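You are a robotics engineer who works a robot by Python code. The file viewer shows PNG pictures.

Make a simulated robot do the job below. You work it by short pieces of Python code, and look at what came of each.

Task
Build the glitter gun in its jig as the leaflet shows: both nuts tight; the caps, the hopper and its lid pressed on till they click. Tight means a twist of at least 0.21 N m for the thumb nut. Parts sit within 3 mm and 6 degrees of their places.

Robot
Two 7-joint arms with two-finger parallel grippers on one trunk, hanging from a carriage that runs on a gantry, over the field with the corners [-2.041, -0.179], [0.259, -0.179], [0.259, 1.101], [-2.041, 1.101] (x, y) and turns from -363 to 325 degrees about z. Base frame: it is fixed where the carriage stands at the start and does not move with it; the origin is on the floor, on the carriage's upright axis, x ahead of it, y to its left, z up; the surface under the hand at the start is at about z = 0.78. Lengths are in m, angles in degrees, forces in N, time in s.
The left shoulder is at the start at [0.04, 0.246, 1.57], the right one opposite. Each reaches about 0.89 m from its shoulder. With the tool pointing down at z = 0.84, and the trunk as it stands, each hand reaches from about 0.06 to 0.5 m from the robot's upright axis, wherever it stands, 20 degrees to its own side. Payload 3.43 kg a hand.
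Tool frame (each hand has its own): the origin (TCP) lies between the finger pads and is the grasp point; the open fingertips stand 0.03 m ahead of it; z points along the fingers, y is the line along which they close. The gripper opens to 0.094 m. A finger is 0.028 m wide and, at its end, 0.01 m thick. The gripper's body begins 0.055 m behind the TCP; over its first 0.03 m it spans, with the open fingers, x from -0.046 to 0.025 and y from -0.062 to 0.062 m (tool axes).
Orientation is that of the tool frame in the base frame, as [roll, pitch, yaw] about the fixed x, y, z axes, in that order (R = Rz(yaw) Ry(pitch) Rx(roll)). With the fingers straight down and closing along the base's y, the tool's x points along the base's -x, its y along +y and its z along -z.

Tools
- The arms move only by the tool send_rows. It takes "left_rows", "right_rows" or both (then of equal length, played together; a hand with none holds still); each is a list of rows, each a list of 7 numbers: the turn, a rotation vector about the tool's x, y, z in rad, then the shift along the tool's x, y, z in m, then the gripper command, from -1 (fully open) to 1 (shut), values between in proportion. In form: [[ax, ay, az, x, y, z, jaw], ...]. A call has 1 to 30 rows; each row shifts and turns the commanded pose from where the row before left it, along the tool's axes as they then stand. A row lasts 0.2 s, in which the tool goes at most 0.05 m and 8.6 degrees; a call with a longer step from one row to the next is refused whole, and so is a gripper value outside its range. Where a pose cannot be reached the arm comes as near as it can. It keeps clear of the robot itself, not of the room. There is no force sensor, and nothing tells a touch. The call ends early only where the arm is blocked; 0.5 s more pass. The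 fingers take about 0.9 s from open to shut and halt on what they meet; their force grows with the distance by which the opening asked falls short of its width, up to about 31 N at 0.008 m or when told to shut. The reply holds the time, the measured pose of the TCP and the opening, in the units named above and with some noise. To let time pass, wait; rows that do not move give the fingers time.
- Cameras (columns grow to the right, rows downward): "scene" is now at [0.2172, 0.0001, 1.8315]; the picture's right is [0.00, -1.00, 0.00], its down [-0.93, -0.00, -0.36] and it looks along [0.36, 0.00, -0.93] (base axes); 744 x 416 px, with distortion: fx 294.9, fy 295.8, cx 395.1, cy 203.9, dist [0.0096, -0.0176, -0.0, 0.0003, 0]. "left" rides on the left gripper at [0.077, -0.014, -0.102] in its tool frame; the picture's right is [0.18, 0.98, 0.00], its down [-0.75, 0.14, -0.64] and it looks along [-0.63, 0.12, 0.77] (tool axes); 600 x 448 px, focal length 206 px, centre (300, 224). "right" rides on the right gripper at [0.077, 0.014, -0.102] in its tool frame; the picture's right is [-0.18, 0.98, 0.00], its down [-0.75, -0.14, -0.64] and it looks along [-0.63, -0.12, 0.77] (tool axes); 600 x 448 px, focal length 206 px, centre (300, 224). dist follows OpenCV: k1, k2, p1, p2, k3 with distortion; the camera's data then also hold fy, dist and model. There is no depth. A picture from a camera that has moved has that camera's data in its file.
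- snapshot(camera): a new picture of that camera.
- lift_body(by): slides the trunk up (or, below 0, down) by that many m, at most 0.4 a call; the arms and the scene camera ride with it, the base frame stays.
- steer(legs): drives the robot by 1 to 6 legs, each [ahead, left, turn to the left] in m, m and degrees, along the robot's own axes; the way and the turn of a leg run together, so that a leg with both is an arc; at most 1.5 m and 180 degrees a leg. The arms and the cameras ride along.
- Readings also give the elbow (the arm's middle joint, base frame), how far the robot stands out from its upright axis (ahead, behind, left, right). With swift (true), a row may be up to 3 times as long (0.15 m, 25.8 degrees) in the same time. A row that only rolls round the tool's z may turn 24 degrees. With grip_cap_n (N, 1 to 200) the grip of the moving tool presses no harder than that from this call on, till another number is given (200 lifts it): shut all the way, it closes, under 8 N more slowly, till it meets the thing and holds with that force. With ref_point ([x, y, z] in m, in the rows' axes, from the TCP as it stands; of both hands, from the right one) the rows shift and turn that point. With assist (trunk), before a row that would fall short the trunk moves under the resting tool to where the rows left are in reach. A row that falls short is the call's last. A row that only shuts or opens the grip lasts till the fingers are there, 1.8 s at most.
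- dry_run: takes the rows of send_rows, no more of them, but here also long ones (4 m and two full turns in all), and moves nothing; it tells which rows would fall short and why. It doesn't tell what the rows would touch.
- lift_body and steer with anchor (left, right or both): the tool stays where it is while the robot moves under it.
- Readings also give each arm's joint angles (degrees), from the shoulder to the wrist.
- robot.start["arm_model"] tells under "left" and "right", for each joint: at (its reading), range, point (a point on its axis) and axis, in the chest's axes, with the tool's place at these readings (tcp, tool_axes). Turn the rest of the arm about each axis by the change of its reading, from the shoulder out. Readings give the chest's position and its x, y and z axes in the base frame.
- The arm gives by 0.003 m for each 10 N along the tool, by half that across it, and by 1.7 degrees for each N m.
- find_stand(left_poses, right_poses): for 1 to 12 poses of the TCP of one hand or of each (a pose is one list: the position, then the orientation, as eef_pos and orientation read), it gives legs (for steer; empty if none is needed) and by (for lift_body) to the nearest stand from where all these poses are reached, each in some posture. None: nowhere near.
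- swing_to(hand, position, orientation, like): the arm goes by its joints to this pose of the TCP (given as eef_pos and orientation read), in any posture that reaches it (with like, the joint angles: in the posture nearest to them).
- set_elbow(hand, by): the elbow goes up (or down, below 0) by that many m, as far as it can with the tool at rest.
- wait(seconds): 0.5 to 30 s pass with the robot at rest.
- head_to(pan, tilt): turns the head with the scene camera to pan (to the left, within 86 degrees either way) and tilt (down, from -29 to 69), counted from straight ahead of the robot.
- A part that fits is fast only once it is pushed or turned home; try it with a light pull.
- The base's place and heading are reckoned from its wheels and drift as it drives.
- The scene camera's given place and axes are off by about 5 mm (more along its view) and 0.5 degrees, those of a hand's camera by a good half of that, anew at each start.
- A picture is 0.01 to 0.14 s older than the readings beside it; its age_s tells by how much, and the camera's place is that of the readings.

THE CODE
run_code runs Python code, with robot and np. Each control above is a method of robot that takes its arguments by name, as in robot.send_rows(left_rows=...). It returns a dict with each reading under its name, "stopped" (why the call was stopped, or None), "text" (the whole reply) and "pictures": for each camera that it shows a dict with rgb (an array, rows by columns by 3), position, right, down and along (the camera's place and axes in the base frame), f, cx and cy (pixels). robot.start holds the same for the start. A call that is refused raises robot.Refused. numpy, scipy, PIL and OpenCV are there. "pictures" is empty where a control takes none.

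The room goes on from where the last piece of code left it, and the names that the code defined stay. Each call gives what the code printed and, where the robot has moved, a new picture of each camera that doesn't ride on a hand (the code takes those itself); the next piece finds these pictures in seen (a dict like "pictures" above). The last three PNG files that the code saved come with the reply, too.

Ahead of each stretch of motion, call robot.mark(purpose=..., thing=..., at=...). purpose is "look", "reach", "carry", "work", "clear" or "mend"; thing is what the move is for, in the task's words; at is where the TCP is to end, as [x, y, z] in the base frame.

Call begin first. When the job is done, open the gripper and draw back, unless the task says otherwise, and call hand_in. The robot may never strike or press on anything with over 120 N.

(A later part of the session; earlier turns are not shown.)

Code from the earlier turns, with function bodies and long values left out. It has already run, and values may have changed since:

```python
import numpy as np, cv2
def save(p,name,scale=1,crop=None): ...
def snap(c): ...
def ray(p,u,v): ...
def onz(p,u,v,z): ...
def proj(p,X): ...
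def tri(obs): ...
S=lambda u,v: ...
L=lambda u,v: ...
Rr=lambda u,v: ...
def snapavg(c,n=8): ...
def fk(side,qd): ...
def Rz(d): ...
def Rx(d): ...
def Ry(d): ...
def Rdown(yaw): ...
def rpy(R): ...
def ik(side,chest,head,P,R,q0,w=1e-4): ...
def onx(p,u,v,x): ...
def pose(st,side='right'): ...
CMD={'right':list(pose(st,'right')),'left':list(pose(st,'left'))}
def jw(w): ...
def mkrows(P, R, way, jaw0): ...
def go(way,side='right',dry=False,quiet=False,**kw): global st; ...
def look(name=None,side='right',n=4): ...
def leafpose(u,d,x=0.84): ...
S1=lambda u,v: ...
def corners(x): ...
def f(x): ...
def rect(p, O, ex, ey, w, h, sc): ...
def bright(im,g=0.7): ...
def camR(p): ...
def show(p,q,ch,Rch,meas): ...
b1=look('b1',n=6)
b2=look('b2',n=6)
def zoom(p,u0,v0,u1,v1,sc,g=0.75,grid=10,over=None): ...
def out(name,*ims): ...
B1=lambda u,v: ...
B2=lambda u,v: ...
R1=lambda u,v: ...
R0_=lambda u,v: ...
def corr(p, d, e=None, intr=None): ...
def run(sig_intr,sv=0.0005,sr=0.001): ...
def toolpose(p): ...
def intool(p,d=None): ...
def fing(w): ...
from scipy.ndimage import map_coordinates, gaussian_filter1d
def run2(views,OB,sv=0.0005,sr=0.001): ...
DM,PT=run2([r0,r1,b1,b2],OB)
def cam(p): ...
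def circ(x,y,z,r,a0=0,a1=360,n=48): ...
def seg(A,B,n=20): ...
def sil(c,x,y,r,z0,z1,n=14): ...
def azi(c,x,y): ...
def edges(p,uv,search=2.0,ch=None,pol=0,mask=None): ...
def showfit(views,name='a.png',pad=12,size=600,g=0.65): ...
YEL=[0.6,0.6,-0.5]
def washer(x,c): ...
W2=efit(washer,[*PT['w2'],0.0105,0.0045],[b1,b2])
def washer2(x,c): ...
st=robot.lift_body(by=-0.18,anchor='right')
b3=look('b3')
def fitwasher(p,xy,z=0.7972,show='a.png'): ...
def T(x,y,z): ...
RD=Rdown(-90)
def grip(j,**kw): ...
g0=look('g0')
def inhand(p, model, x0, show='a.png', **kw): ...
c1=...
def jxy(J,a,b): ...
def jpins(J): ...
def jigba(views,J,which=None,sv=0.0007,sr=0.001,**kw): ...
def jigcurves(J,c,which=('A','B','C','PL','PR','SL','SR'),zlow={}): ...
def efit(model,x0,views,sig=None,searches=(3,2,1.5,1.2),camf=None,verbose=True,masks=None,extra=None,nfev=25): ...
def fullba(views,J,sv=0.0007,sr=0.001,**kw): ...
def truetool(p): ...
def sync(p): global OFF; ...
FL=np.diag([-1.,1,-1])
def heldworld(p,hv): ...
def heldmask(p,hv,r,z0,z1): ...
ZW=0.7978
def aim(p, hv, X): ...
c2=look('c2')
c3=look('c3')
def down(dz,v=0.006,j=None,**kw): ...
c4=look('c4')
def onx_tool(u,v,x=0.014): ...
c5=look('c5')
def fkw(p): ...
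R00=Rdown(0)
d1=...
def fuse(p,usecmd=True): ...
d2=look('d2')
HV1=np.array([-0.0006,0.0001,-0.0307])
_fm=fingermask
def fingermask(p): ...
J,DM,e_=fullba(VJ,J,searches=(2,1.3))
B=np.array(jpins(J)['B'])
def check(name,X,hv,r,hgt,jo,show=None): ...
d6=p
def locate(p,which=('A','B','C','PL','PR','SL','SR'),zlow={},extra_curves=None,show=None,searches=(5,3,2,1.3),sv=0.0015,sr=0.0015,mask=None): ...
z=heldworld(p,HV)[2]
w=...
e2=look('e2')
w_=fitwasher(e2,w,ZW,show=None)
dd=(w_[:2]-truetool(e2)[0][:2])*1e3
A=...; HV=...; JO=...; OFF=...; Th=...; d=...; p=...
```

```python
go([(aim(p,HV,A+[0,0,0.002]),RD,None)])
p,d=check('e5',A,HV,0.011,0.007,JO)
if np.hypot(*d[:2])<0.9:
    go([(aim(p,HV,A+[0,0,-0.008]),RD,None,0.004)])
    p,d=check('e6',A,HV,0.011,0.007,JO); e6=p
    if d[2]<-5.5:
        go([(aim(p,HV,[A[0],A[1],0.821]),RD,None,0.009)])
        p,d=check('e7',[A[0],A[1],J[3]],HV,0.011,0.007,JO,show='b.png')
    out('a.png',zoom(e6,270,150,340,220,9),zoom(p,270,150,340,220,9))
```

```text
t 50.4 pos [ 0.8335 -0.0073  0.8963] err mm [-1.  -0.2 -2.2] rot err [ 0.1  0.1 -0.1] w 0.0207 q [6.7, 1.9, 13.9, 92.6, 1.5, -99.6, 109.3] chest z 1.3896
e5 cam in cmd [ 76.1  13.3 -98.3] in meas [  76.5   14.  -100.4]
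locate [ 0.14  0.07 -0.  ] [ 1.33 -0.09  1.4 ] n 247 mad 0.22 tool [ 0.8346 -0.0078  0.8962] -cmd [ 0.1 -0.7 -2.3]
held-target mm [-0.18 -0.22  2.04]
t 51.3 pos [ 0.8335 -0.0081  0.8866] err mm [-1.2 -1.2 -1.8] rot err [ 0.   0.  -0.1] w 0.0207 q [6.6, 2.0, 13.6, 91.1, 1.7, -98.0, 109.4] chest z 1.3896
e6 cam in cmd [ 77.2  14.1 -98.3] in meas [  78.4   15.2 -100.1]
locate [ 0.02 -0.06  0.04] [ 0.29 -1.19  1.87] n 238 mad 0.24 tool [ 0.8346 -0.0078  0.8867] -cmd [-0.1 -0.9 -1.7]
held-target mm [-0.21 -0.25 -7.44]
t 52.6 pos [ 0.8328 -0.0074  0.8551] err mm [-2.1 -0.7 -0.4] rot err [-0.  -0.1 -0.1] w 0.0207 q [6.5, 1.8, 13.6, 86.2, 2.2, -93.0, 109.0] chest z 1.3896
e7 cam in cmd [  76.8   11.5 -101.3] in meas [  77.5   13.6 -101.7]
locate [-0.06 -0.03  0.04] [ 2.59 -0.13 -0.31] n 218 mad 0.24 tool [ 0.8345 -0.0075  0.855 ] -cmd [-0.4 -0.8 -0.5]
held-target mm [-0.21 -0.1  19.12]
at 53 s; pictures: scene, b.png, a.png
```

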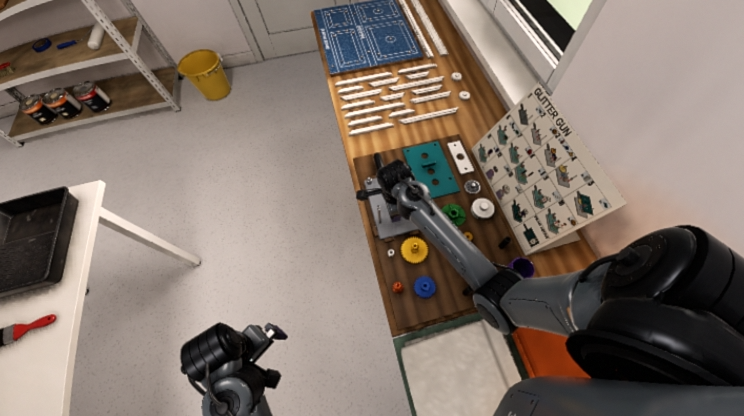

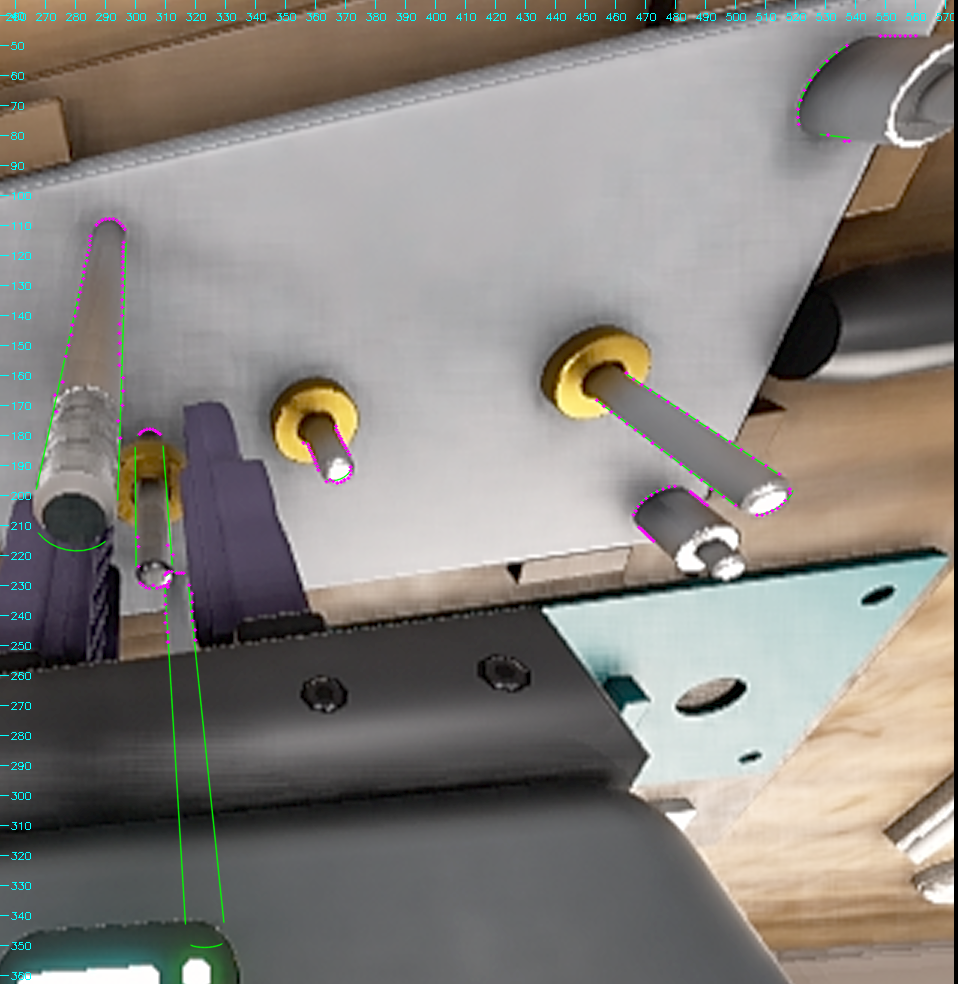

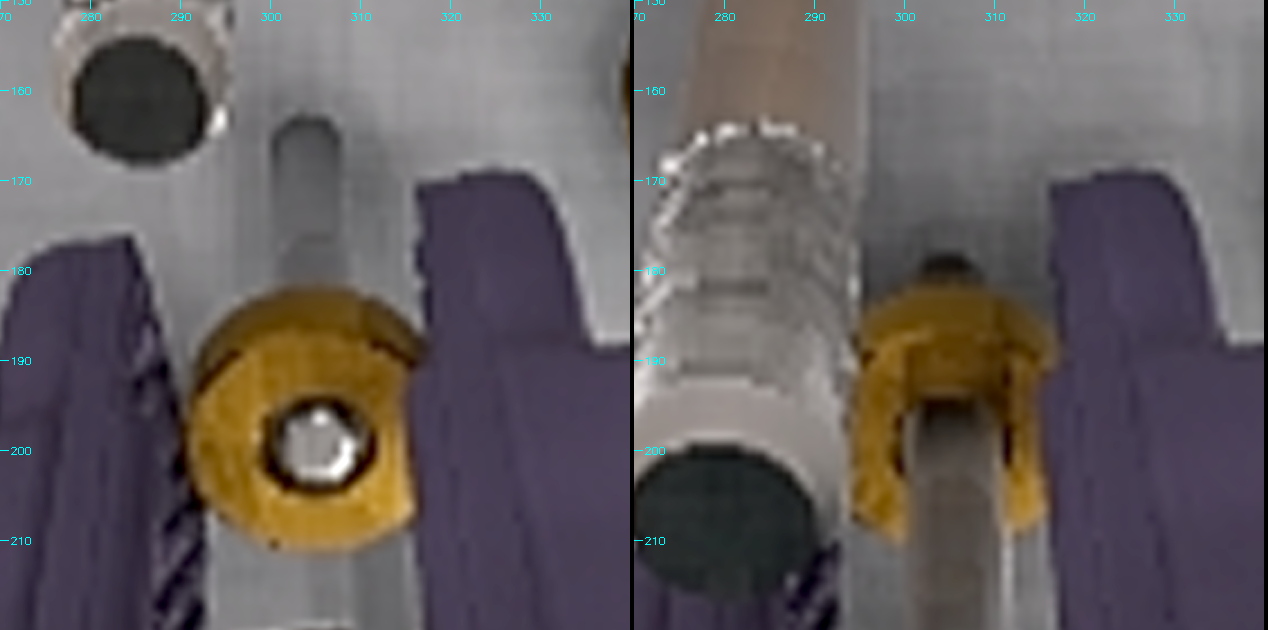

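```python
go([(aim(p,HV,[A[0]+0.0005,A[1],J[3]+0.001]),RD,None,0.007)])
p,d=check('e8',[A[0],A[1],J[3]],HV,0.011,0.007,JO)
if d[2]<3:
    robot.mark(purpose='clear',thing='third washer',at=[0.835,-0.008,0.96])
    grip(jw(0.036)); e9=look('e9'); locate(e9,**JO)
    out('a.png',zoom(e9,250,140,400,260,7))
for p in (b2,b3,g0): 
    if p is not b2: fuse(p,usecmd=False)
b2['e']=np.r_[0,0,0,0,-0.0003,0.0005]
sync(e9)
def top(p,X,z,half=0.05,sc=6000,g=0.7):
    im=rect(cam(p),[X[0]-half,X[1]+half,z],[1,0,0],[0,-1,0],2*half,2*half,sc); return bright(im,g)
out('b.png',top(b1,PT['yel'],0.797),top(b3,PT['yel'],0.797))
out('c.png',top(b3,PT['blue'],0.797,0.04),top(d1,PT['blue'],0.797,0.04),top(d1,PT['ora'],0.797,0.04))
```

```text
t 53.5 pos [ 0.8342 -0.0079  0.8363] err mm [-1.4 -1.3 -1.1] rot err [-0.2  0.  -0.1] w 0.0207 q [7.0, 1.8, 13.6, 82.7, 2.5, -90.2, 108.7] chest z 1.3896
e8 cam in cmd [  77.1   13.8 -100.6] in meas [  78.1   15.1 -102. ]
locate [-0.07  0.03  0.04] [-0.01 -0.78 -0.14] n 196 mad 0.25 tool [ 0.8348 -0.0075  0.8363] -cmd [-0.9 -0.9 -1.1]
held-target mm [-0.05 -0.07  0.34]
t 54.4 pos [ 0.8338 -0.0068  0.8368] err mm [-1.8 -0.2 -0.6] rot err [ 0.2 -0.  -0.1] w 0.0356 q [7.0, 1.5, 14.2, 82.9, 2.3, -89.9, 108.4] chest z 1.3896
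e9 cam in cmd [  76.    14.1 -100.8] in meas [  76.6   15.8 -101.1]
locate [-0.07  0.02  0.08] [-0.1   0.7   0.07] n 181 mad 0.24 tool [ 0.8352 -0.0064  0.8361] -cmd [-0.5  0.1 -1.3]
fused [ 0.6294 -0.0943  0.8839] spread [0.7 0.6 0.7]
fused [ 0.6256 -0.0939  0.8219] spread [0.3 0.8 0.6]
at 54 s; pictures: scene, a.png, b.png, c.png
```

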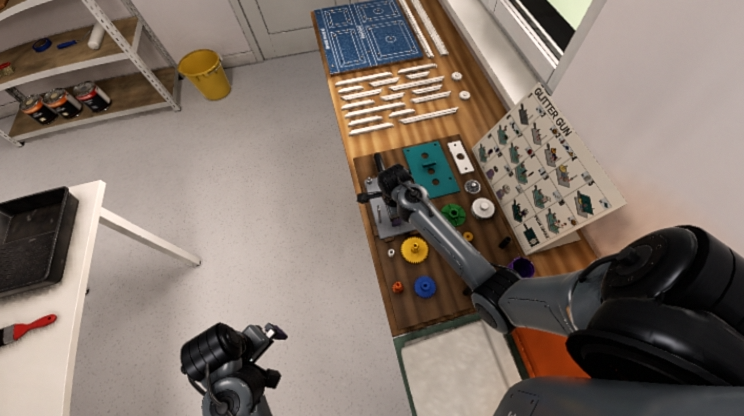

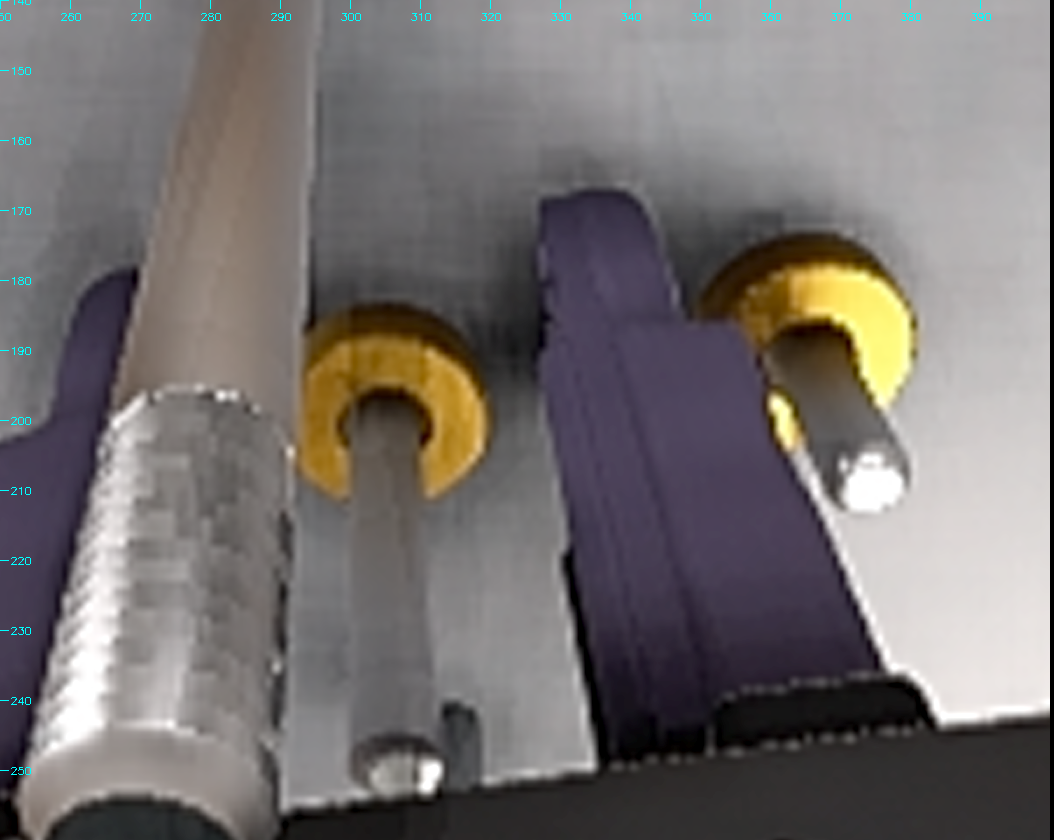

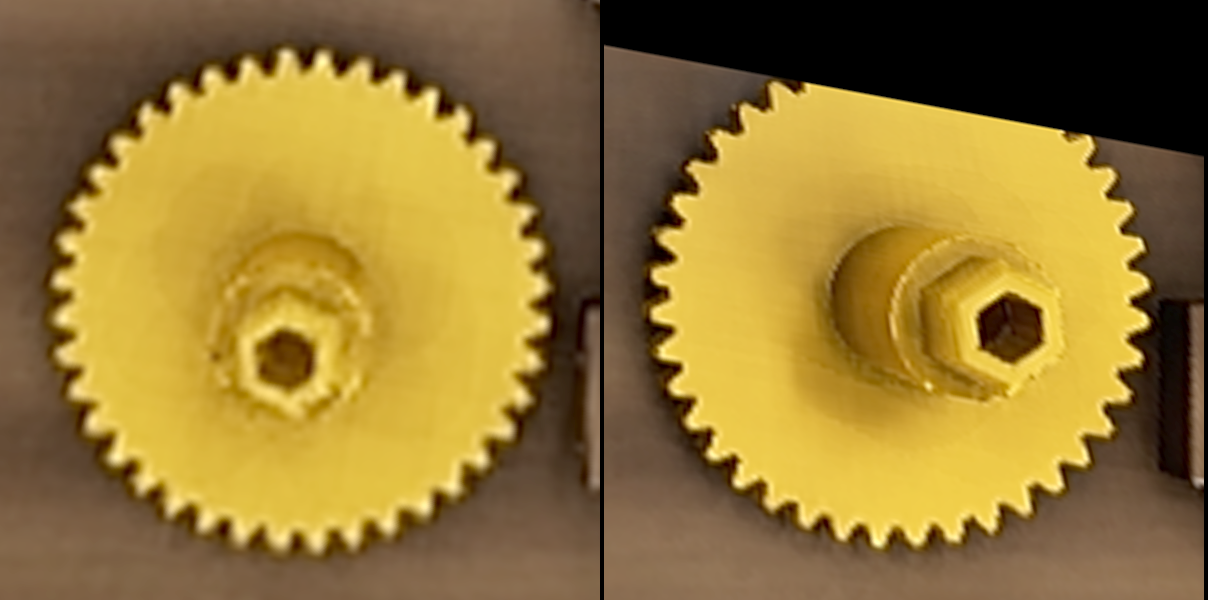

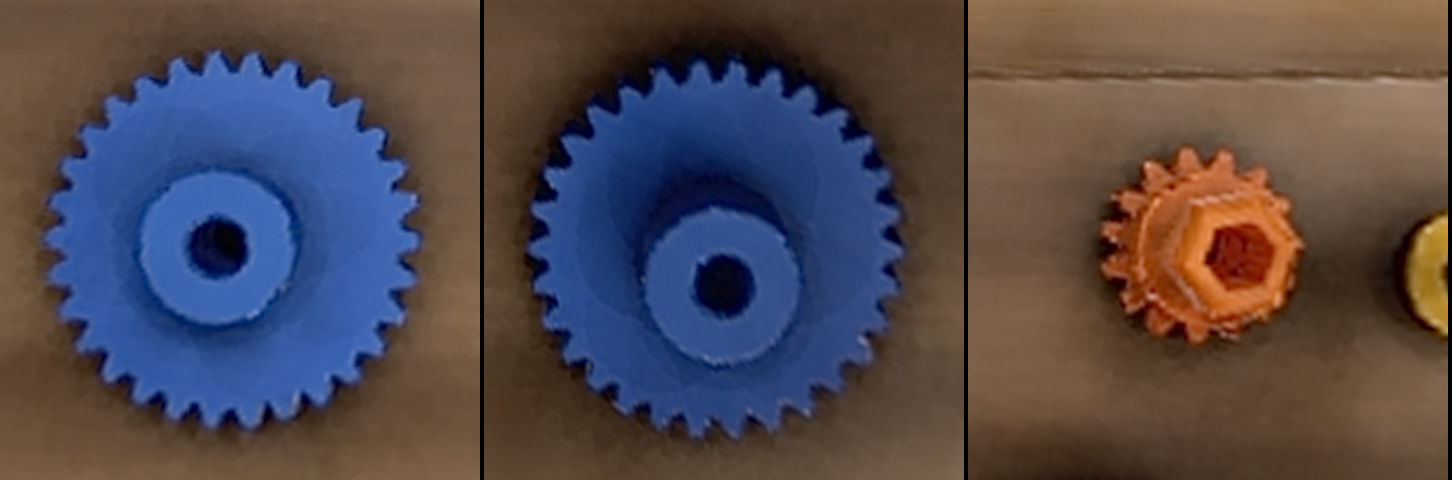

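```python
def gearline(x,y,z,N,ph,a0=0,a1=360,n=None):
    n=n or int(N*10*(a1-a0)/360); a=np.radians(a0+(a1-a0)*(np.arange(n)+.5)/n)
    t=((a-np.radians(ph))*N/(2*np.pi)+.5)%1-.5   # 0 at a tooth's middle
    r_=N*0.001+np.clip((0.22-np.abs(t))*0.0135,-0.0022,0.0017)
    return np.stack([x+r_*np.cos(a),y+r_*np.sin(a),np.full(n,z)],1)
CHN=dict(yel=[0.5,0.7,-0.6],blue=[-0.7,0,1.0],ora=[1,-0.5,-0.3])
def gearharm(p,c,x,y,z,N,ch,a0=0,a1=360,mask=None):
    a=np.radians(np.arange(a0,a1,360/N/16)); acc=[]
    im=p['rgbf']@np.array(ch,np.float32)
    for r_ in N*0.001+np.array([-0.001,0,0.001]):
        uv=proj(c,np.stack([x+r_*np.cos(a),y+r_*np.sin(a),np.full(len(a),z)],1))
        v=map_coordinates(im,[uv[:,1]-.5,uv[:,0]-.5],order=1,mode='constant',cval=np.nan)
        if mask is not None: v[mask[np.clip(uv[:,1].astype(int),0,447),np.clip(uv[:,0].astype(int),0,599)]]=np.nan
        acc.append(v)
    v=np.mean(acc,0); ok=~np.isnan(v); k=np.ones(16)/16
    m=np.convolve(np.where(ok,v,0),k,'same')/np.maximum(np.convolve(ok*1.,k,'same'),1e-6)
    return np.sum(np.where(ok,v-m,0)*np.exp(1j*N*a))/len(a)
from scipy.optimize import minimize
def fitgear(views,X,z,N,ch,fitz=True,cams=None,a0=0,a1=360):
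    ms=[fingermask(p) for p in views]; cs=cams or [cam(p) for p in views]
    H=lambda x:[gearharm(p,c,x[0]*1e-3,x[1]*1e-3,(x[2]*1e-3 if fitz else z),N,ch,a0,a1,m) for p,c,m in zip(views,cs,ms)]
    x0=np.array([X[0],X[1],z])*1e3
    o=minimize(lambda x:-abs(sum(H(x))),x0,method='Nelder-Mead',options=dict(initial_simplex=np.vstack([x0,x0+np.eye(3)*0.7]),xatol=0.02,fatol=1e-3))
    h=H(o.x); ph=np.degrees(np.angle(sum(h)))/N
    print('gear',np.round(o.x,2),'phase',round(ph,2),[(round(abs(a),1),round(np.degrees(np.angle(a))/N,2)) for a in h])
    return np.r_[o.x[:2]*1e-3,o.x[2]*1e-3 if fitz else z,ph]
def hexl(x,y,z,af,ph,sides=range(6),n=5):
    R_=af/2/np.cos(np.pi/6); c_=lambda k:[x+R_*np.cos(np.radians(ph+60*k)),y+R_*np.sin(np.radians(ph+60*k)),z]
    return [seg(np.array(c_(k))*.87+np.array(c_(k+1))*.13,np.array(c_(k))*.13+np.array(c_(k+1))*.87,n) for k in sides]
for p in (c1,c2,c3,c4,c5): p['mask']=heldmask(p,HV1,0.011,HV1[2],HV1[2]+0.007)
GY=fitgear([b1,b3,c1,c2,d1],PT['yel'],0.798,40,CHN['yel'])
GB=fitgear([b1,b3,c1,d1,d2],PT['blue'],0.798,30,CHN['blue'])
GO=fitgear([b1,c1,d1,d2],PT['ora'],0.798,15,CHN['ora'])
HY=efit(lambda x,c:hexl(x[0],x[1],x[2],x[3],x[4]),[*PT['yel'],0.0095,32],[b1,b3,c1,c2],searches=(2,1.5,1.2)); showfit([b1,b3,c1,c2],'a.png',size=330)
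out('b.png',top(b3,[0.71,-0.14],0.797,0.04,8000,0.45),top(d1,[0.71,-0.14],0.797,0.04,8000,0.45))
out('c.png',top(b3,PT['green'],0.797,0.045,7000,0.5),top(d6,PT['green'],0.797,0.045,7000,0.5))
```

```text
gear [720.32 -37.43 797.55] phase 3.66 [(np.float64(25.5), np.float64(3.63)), (np.float64(30.8), np.float64(3.47)), (np.float64(20.9), np.float64(3.67)), (np.float64(21.0), np.float64(3.7)), (np.float64(10.5), np.float64(4.16))]
gear [607.12 -33.04 797.2 ] phase -0.39 [(np.float64(7.1), np.float64(-0.57)), (np.float64(18.1), np.float64(-0.44)), (np.float64(5.1), np.float64(-0.57)), (np.float64(12.9), np.float64(-0.24)), (np.float64(16.6), np.float64(-0.32))]
gear [625.61  41.65 796.57] phase 2.91 [(np.float64(6.6), np.float64(3.23)), (np.float64(4.7), np.float64(2.72)), (np.float64(11.7), np.float64(3.01)), (np.float64(9.8), np.float64(2.67))]
fit [ 0.7203 -0.0375  0.8333  0.0084 38.3713] n 119 / 120 mad px 0.37
at 54 s; pictures: a.png, b.png, c.png
```

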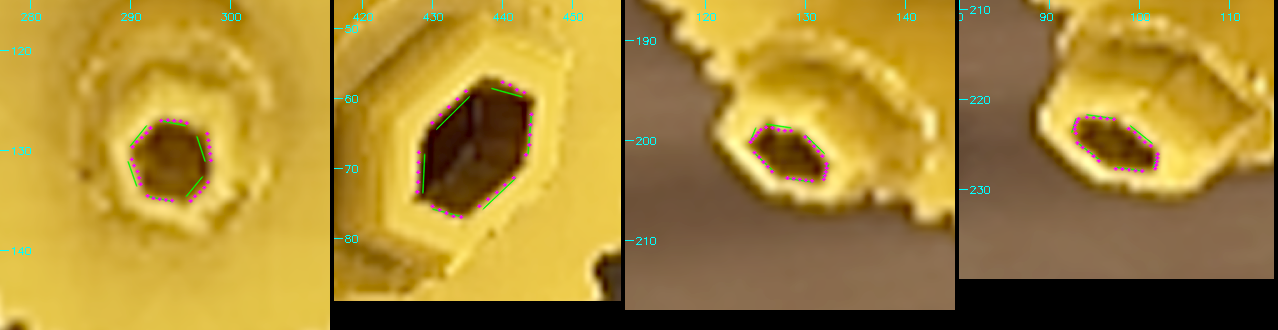

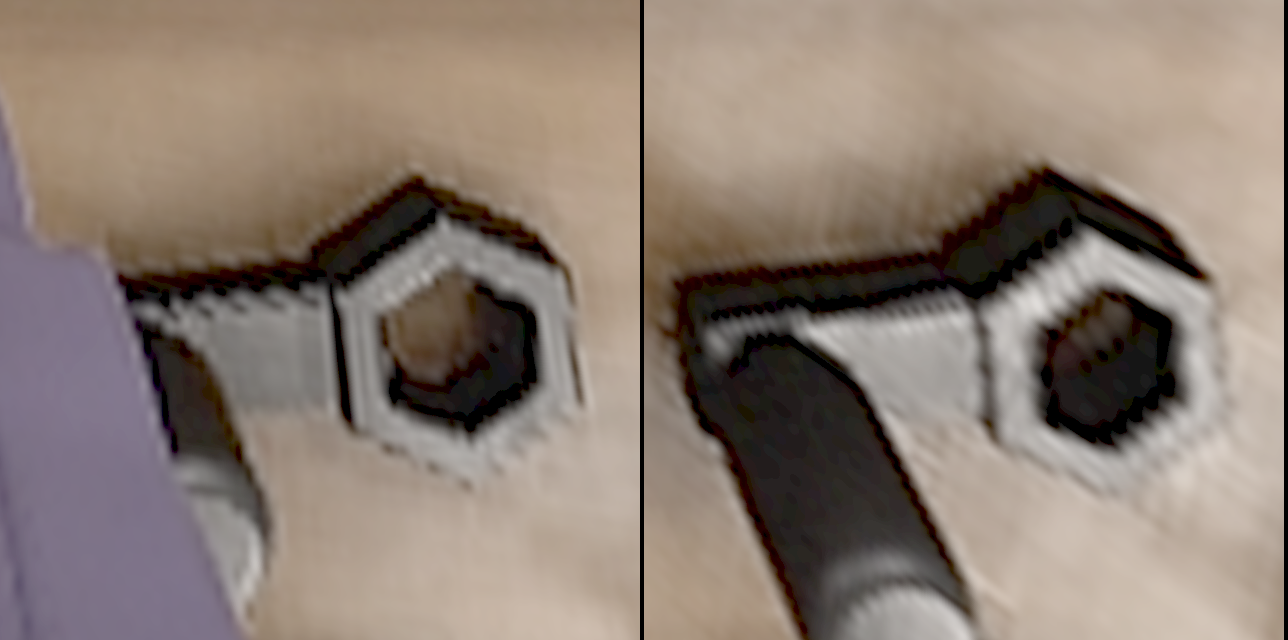

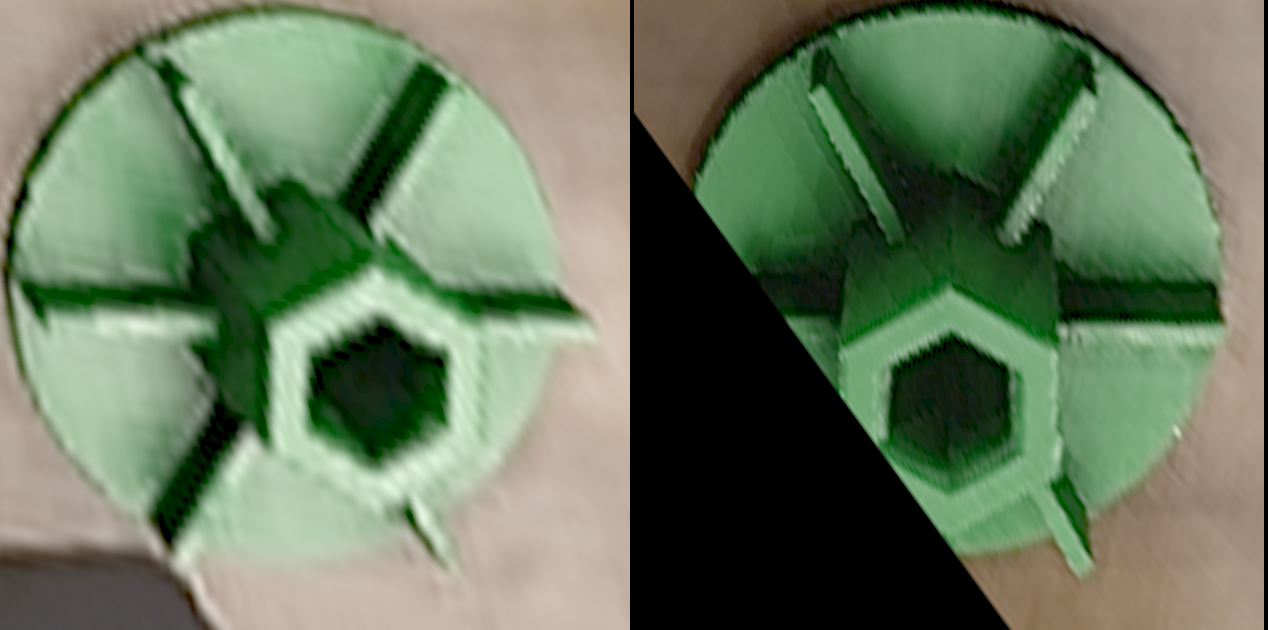

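```python
RY=Rdown(-86.3); OFF=np.array([-0.0015,0.0002,-0.002])
way=[(CMD['right'][0]+[0,0,0.118],RD,None,0.04),(T(0.80,-0.015,0.955),RD,jw(0.044)),(T(GY[0],GY[1],0.885),RY,None)]
robot.mark(purpose='reach',thing='yellow gear',at=[0.720,-0.037,0.833])
go(way); f1=look('f1'); fuse(f1)
g=fitgear([f1],GY,0.7976,40,CHN['yel'],fitz=False)
def hubY(x,c):
    a=azi(c,x[0],x[1]); return hexl(x[0],x[1],x[2],x[3],x[4])+[circ(x[0],x[1],0.7976,x[5],a-70,a+70,20)]
hy=efit(hubY,[g[0],g[1],0.8333,0.009,33.7,0.0125],[f1],searches=(2,1.5,1.2),masks=[fingermask(f1)])
out('a.png',zoom(f1,230,90,380,250,7,over=efit.over[0]+[(proj(cam(f1),gearline(*g[:3],40,g[3])),(255,0,0),'l')]))
```

```text
t 56.2 pos [ 0.7199 -0.0376  0.8865] err mm [-1.9  0.  -0.5] rot err [ 0.11 -0.19 -0.  ] w 0.0439 q [-12.9, -2.6, 11.7, 111.7, 1.1, -98.3, 108.0] chest z 1.3894
f1 cam in cmd [ 76.8  12.9 -99.5] in meas [ 76.8  15.1 -99.8]
fused [ 0.7198 -0.0376  0.8852] spread [0.4 0.2 0.6]
gear [721.69 -37.38 797.42] phase 3.63 [(np.float64(27.3), np.float64(3.63))]
fit [ 0.7216 -0.0376  0.8335  0.0088 33.2406  0.0121] n 50 / 50 mad px 0.15
at 56 s; pictures: scene, a.png
```

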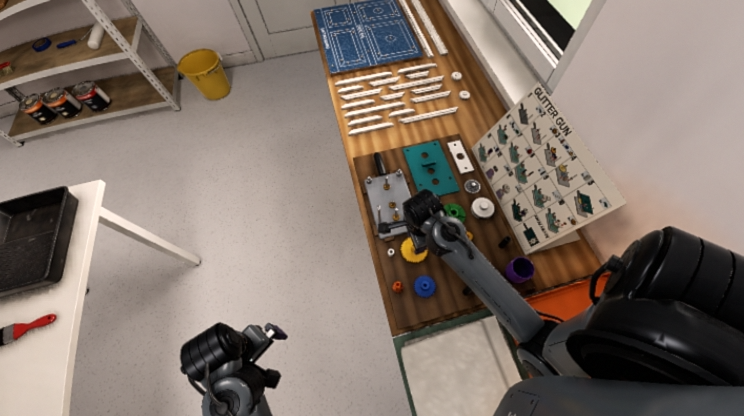

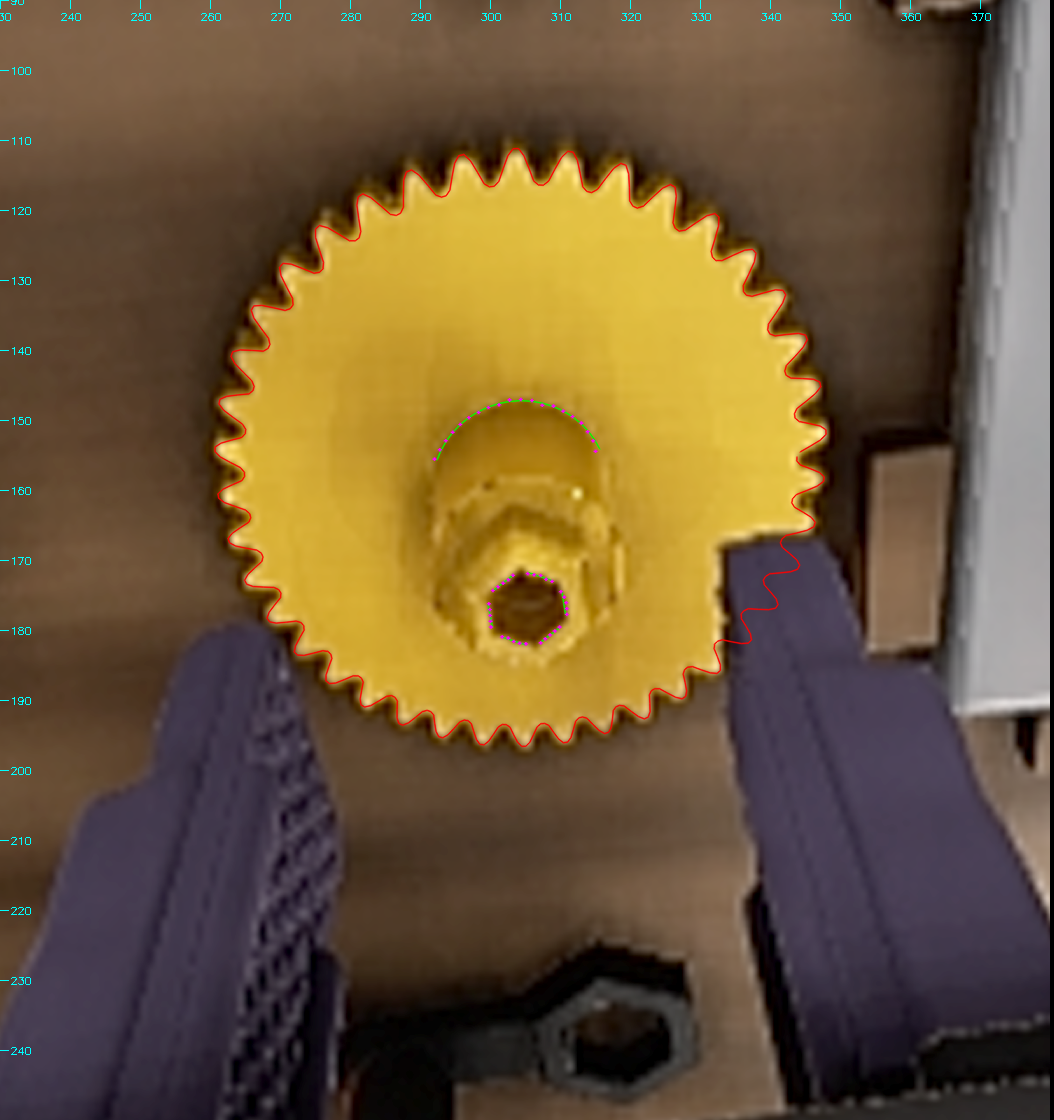

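```python
def handcam(p):
    c=intool(p); return dict(c,position=FL@c['position'],right=FL@c['right'],down=FL@c['down'],along=FL@c['along'])
def geartop(x,N,ch,a0=0,a1=360): return [(gearline(x[0],x[1],x[2],N,x[3],a0,a1),dict(ch=ch))]
go([(T(g[0],g[1],0.845),RY,None,0.03),(T(g[0],g[1],0.833),RY,None,0.008)])
f2=look('f2'); fuse(f2); g2=fitgear([f2],g,0.7976,40,CHN['yel'],fitz=False); dd=(g2[:2]-truetool(f2)[0][:2])*1e3; print(dd)
if np.abs(dd).max()<2.5:
    grip(1.0); f3=look('f3')
    zt=0.7976-truetool(f2)[0][2]
    gh=fitgear([f3],[0,0],zt,40,CHN['yel'],fitz=False,cams=[handcam(f3)])
    gh=inhand(f3,lambda x,c:geartop(x,40,CHN['yel']),gh,masks=[fingermask(f3)],searches=(1.5,1.2),show='a.png'); print(zt)
```

```text
t 57.3 pos [ 0.7212 -0.0376  0.8335] err mm [-2.5 -0.2 -1.3] rot err [ 0.11 -0.09 -0.  ] w 0.0439 q [-12.5, -2.7, 11.7, 103.1, 1.8, -90.2, 107.3] chest z 1.3894
f2 cam in cmd [ 77.4  11.2 -99.2] in meas [  77.6   13.8 -100.3]
fused [ 0.7209 -0.0372  0.8327] spread [0.6 0.2 0.4]
gear [722.52 -37.12 796.83] phase -0.96 [(np.float64(10.7), np.float64(-0.96))]
[1.62694971 0.12077962]
t 58.1 pos [ 0.7212 -0.0377  0.8336] err mm [-2.5 -0.3 -1.2] rot err [ 0.11 -0.09 -0.  ] w 0.0229 q [-12.5, -2.7, 11.7, 103.1, 1.8, -90.2, 107.2] chest z 1.3893
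f3 cam in cmd [ 77.4  11.2 -99.2] in meas [  77.7   13.8 -100.2]
gear [  0.03   0.03 -34.29] phase 0.07 [(np.float64(20.4), np.float64(0.07))]
fit [ 0.      0.     -0.035   0.0483] n 244 / 400 mad px 0.29
-0.03512097820519322
at 58 s; pictures: scene, a.png
```

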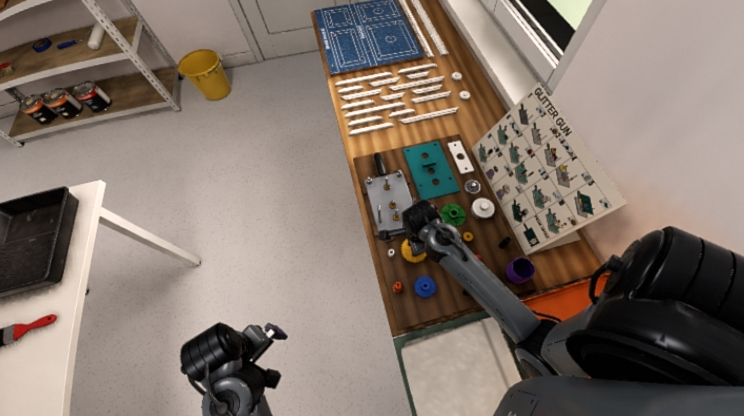

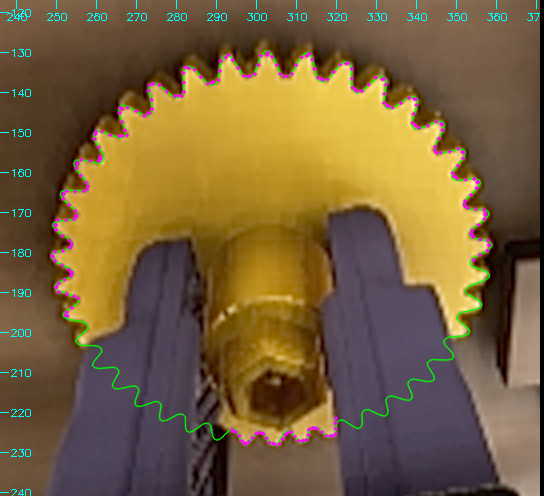

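```python
HV=np.array([gh[0],gh[1],gh[2]-0.007]); C=np.array(jpins(J)['C']); OFF=np.array([-0.0012,0.0002,-0.0025])
def heldmask2(p,hv,parts):
    m=np.zeros(p['rgb'].shape[:2],bool)
    for r_,z0,z1 in parts: m|=heldmask(p,hv,r_,hv[2]+z0,hv[2]+z1)
    return m
def check(name,X,hv,parts,jo,show=None):
    p=look(name); p['mask']=heldmask2(p,hv,parts); locate(p,**jo,show=show)
    d=(heldworld(p,hv)-np.array(X))*1e3; print('held-target mm',np.round(d,2)); return p,d
PY=[(0.042,0,0.007),(0.0125,0,0.043)]
JO=dict(which=('A','B','C','PL','PR','SL','SR'),zlow={'C':0.813,'B':0.813,'A':0.813})
robot.mark(purpose='carry',thing='yellow gear',at=[0.9495,-0.0125,0.852])
way=[(T(0.721,-0.037,0.875),RY,None,0.04),(T(0.745,-0.03,0.945),RY,None),(T(0.775,-0.022,0.968),RD,None),(T(0.89,-0.013,0.968),RD,None),(T(0.945,-0.0125,0.955),RD,None),(Th(C+[0,0,0.006],RD,HV),RD,None,0.02)]
o=go(way,dry=True)
if 'every row' in o['text']:
    go(way); p,d=check('f4',C,HV,PY,JO,show='a.png')
    gh=inhand(p,lambda x,c:geartop(x,40,CHN['yel']),gh,masks=[_fm(p)],searches=(1.5,1.2),show='b.png')
```

```text
13 rows: every row is in reach
t 61.2 pos [ 0.9506 -0.0136  0.9131] err mm [-0.  -0.9 -2.4] rot err [0.2 0.1 0.1] w 0.0229 q [25.5, 8.4, 17.2, 68.5, 1.6, -95.3, 104.0] chest z 1.3896
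f4 cam in cmd [  77.3   14.  -100.3] in meas [  78.5   14.  -102.5]
locate [ 0.06 -0.01  0.17] [-0.16 -1.04 -0.67] n 218 mad 0.25 tool [ 0.9502 -0.0131  0.913 ] -cmd [-0.4 -0.4 -2.5]
held-target mm [ 0.75 -0.41  6.01]
fit [-0.0001  0.     -0.035   0.0008] n 243 / 400 mad px 0.33
at 61 s; pictures: scene, a.png, b.png
```

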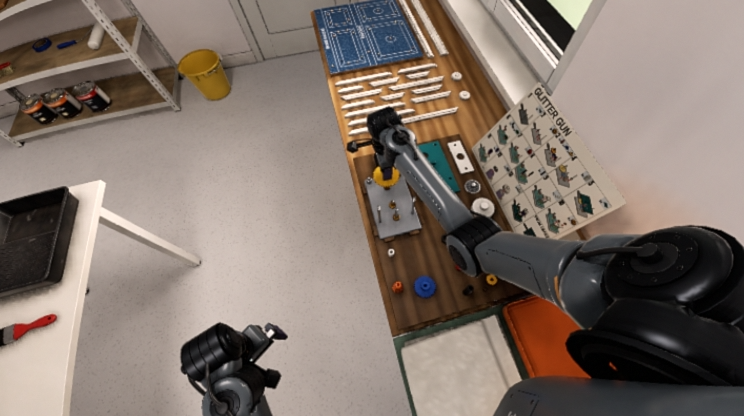

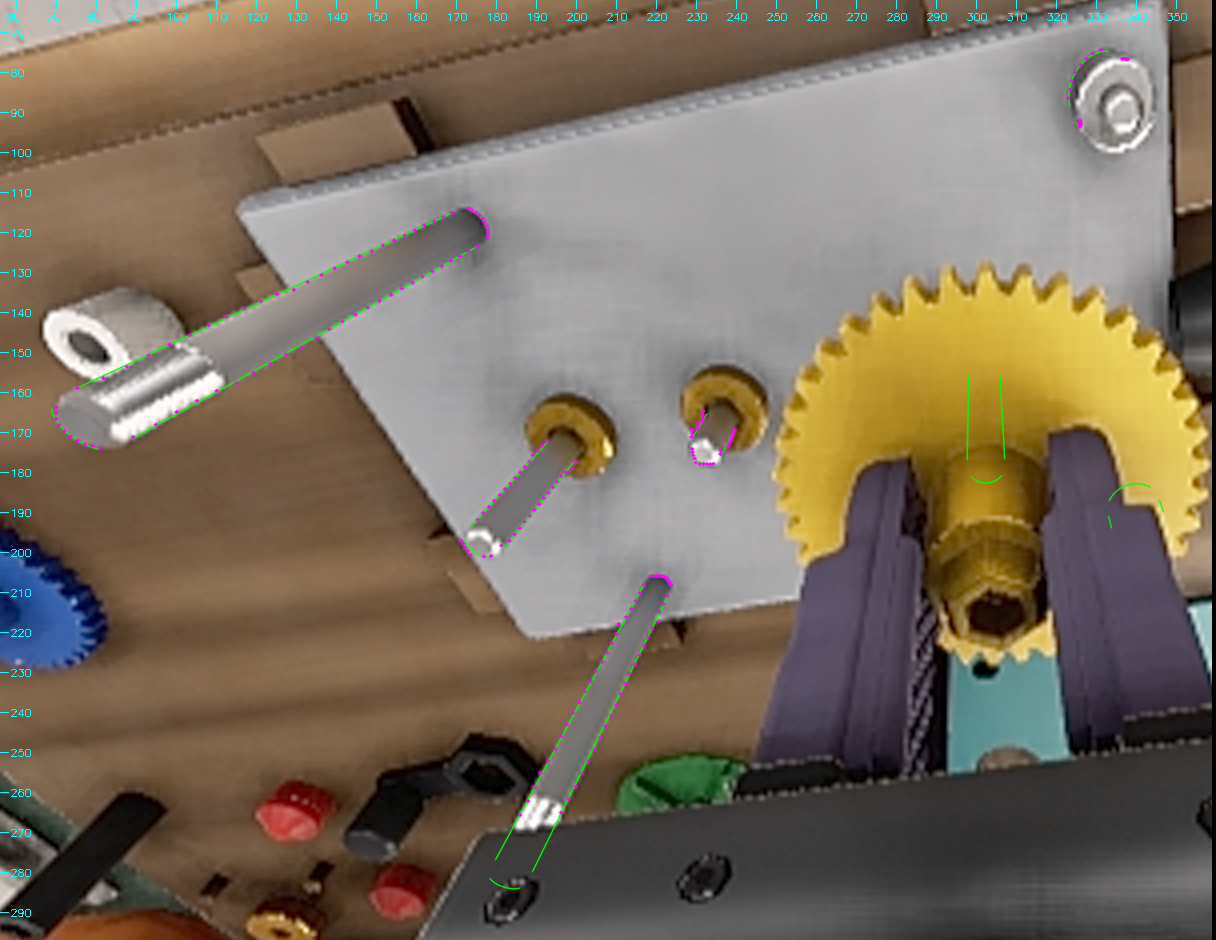

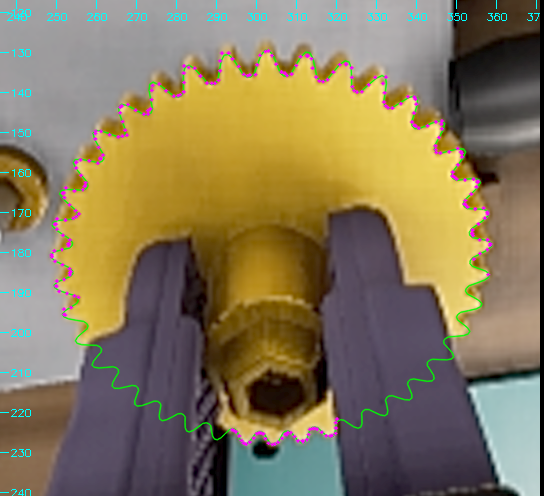

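```python
go([(aim(p,HV,C+[0.0002,0,0.001]),RD,None),(aim(p,HV,C+[0.0003,0,-0.008]),RD,None,0.004)])
p,d=check('f5',C,HV,PY,JO)
ZWT=J[3]+0.007
if d[2]<-5.5:
    go([(aim(p,HV,[C[0]+0.0003,C[1],ZWT-0.0005]),RD,None,0.01)])
    p,d=check('f6',[C[0],C[1],ZWT],HV,PY,JO,show='a.png')
gh2=inhand(p,lambda x,c:geartop(x,40,CHN['yel']),gh,masks=[_fm(p)],searches=(1.5,1.2),show='b.png')
```

```text
t 62.2 pos [ 0.9482 -0.0141  0.8986] err mm [-2.  -1.8 -2.9] rot err [0.2 0.1 0.1] w 0.0229 q [25.2, 8.3, 17.3, 66.7, 1.7, -93.2, 103.8] chest z 1.3896
f5 cam in cmd [  76.2   13.8 -100.3] in meas [  78.3   15.8 -103. ]
locate [-0.03 -0.    0.11] [-0.26 -0.98 -0.27] n 213 mad 0.24 tool [ 0.9494 -0.0136  0.8994] -cmd [-0.8 -1.3 -2.1]
held-target mm [-0.09 -0.92 -7.64]
t 63.5 pos [ 0.9489 -0.0125  0.8544] err mm [-1.7 -1.1  0.7] rot err [-0.   0.1  0.1] w 0.0229 q [26.3, 8.4, 17.1, 57.9, 2.4, -85.4, 103.4] chest z 1.3896
f6 cam in cmd [  75.9   12.8 -101.8] in meas [  77.    14.5 -101.1]
locate [-0.18  0.03  0.02] [ 0.04 -0.26  0.61] n 171 mad 0.27 tool [ 0.9491 -0.0127  0.8543] -cmd [-1.4 -1.4  0.5]
held-target mm [-0.33 -0.2   2.18]
fit [-0.0001  0.     -0.0349 -0.005 ] n 235 / 400 mad px 0.33
at 64 s; pictures: scene, a.png, b.png
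```

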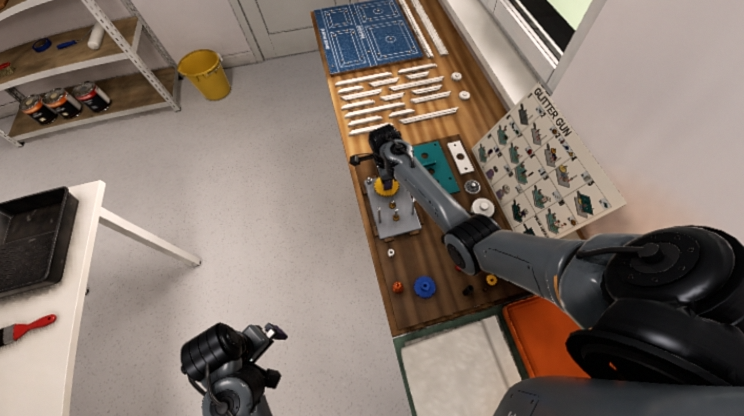

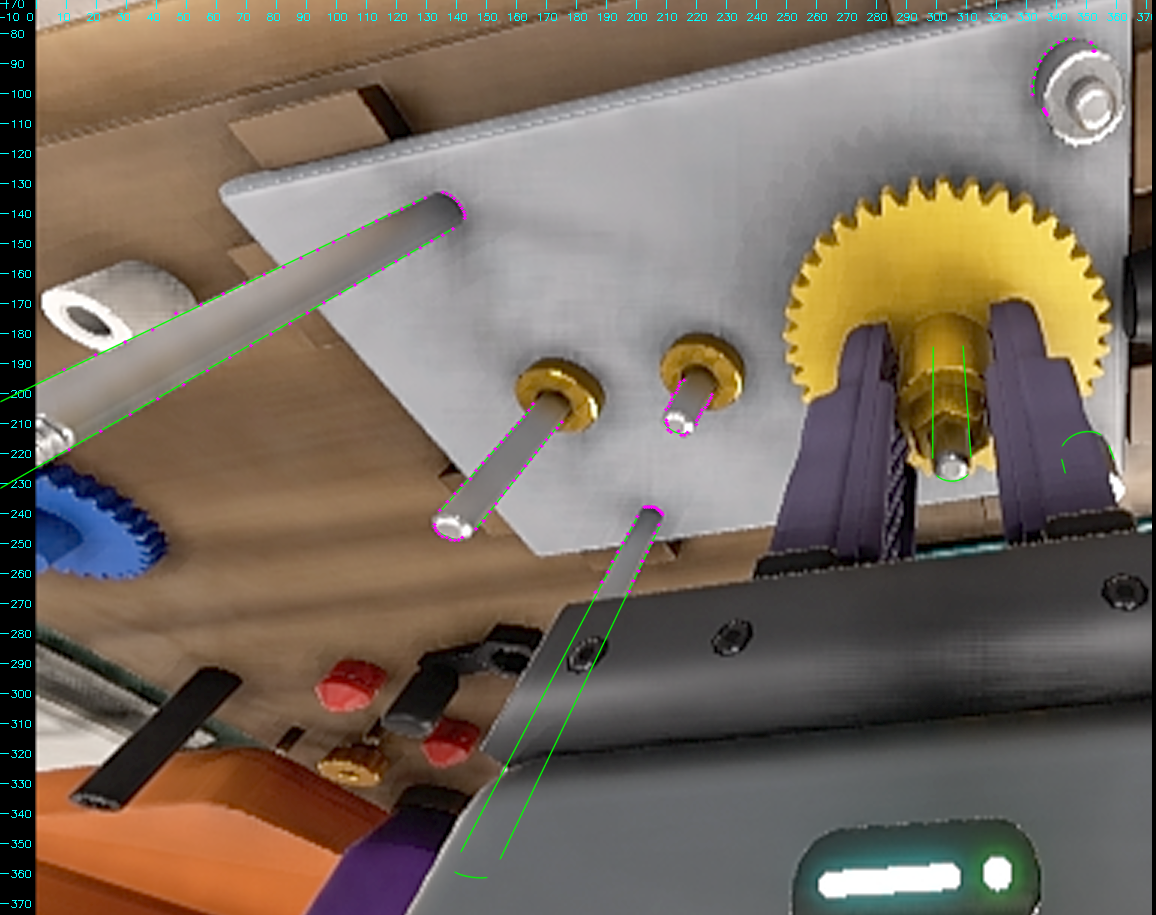

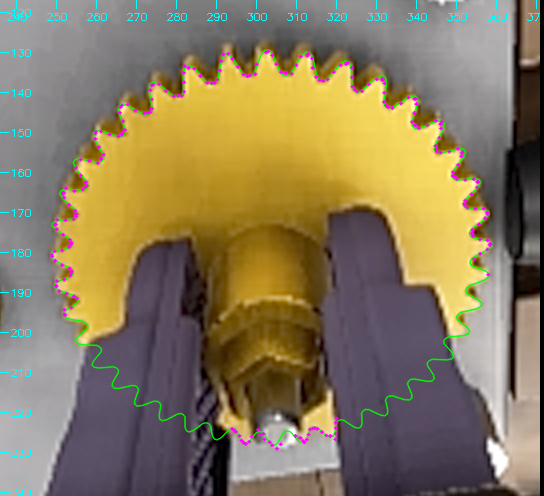

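```python
robot.mark(purpose='clear',thing='yellow gear',at=[0.9495,-0.0125,0.95])
grip(jw(0.042)); f7=look('f7'); f7['mask']=heldmask2(f7,HV,PY); locate(f7,**JO)
gy=efit(lambda x,c:geartop(x,40,CHN['yel']),[C[0],C[1],0.8185,0],[f7],masks=[_fm(f7)],searches=(2,1.5,1.2)); showfit([f7])
wa=efit(lambda x,c:[(circ(*B[:2],x[0],x[1],azi(c,*B[:2])-120,azi(c,*B[:2])+120),dict(ch=YEL)),(circ(*A[:2],x[0],x[1],azi(c,*A[:2])-120,azi(c,*A[:2])+120),dict(ch=YEL))],[0.8105,0.0108],[f7],searches=(1.5,1.2)); showfit([f7],'b.png',size=900)
```

```text
t 64.3 pos [ 0.9482 -0.0129  0.853 ] err mm [-2.4 -1.5 -0.7] rot err [-0.   0.1  0.2] w 0.042 q [26.4, 8.4, 17.0, 57.7, 2.4, -85.3, 103.4] chest z 1.3896
f7 cam in cmd [  78.    12.5 -101.7] in meas [  79.4   15.  -102.4]
locate [-0.    0.07  0.03] [ 0.49 -0.74 -0.86] n 165 mad 0.29 tool [ 0.9493 -0.0112  0.8528] -cmd [-1.3  0.2 -1. ]
fit [ 0.9492 -0.0126  0.8183  0.0417] n 238 / 400 mad px 0.37
fit [0.8096 0.0107] n 95 / 96 mad px 0.38
at 64 s; pictures: scene, a.png, b.png
```

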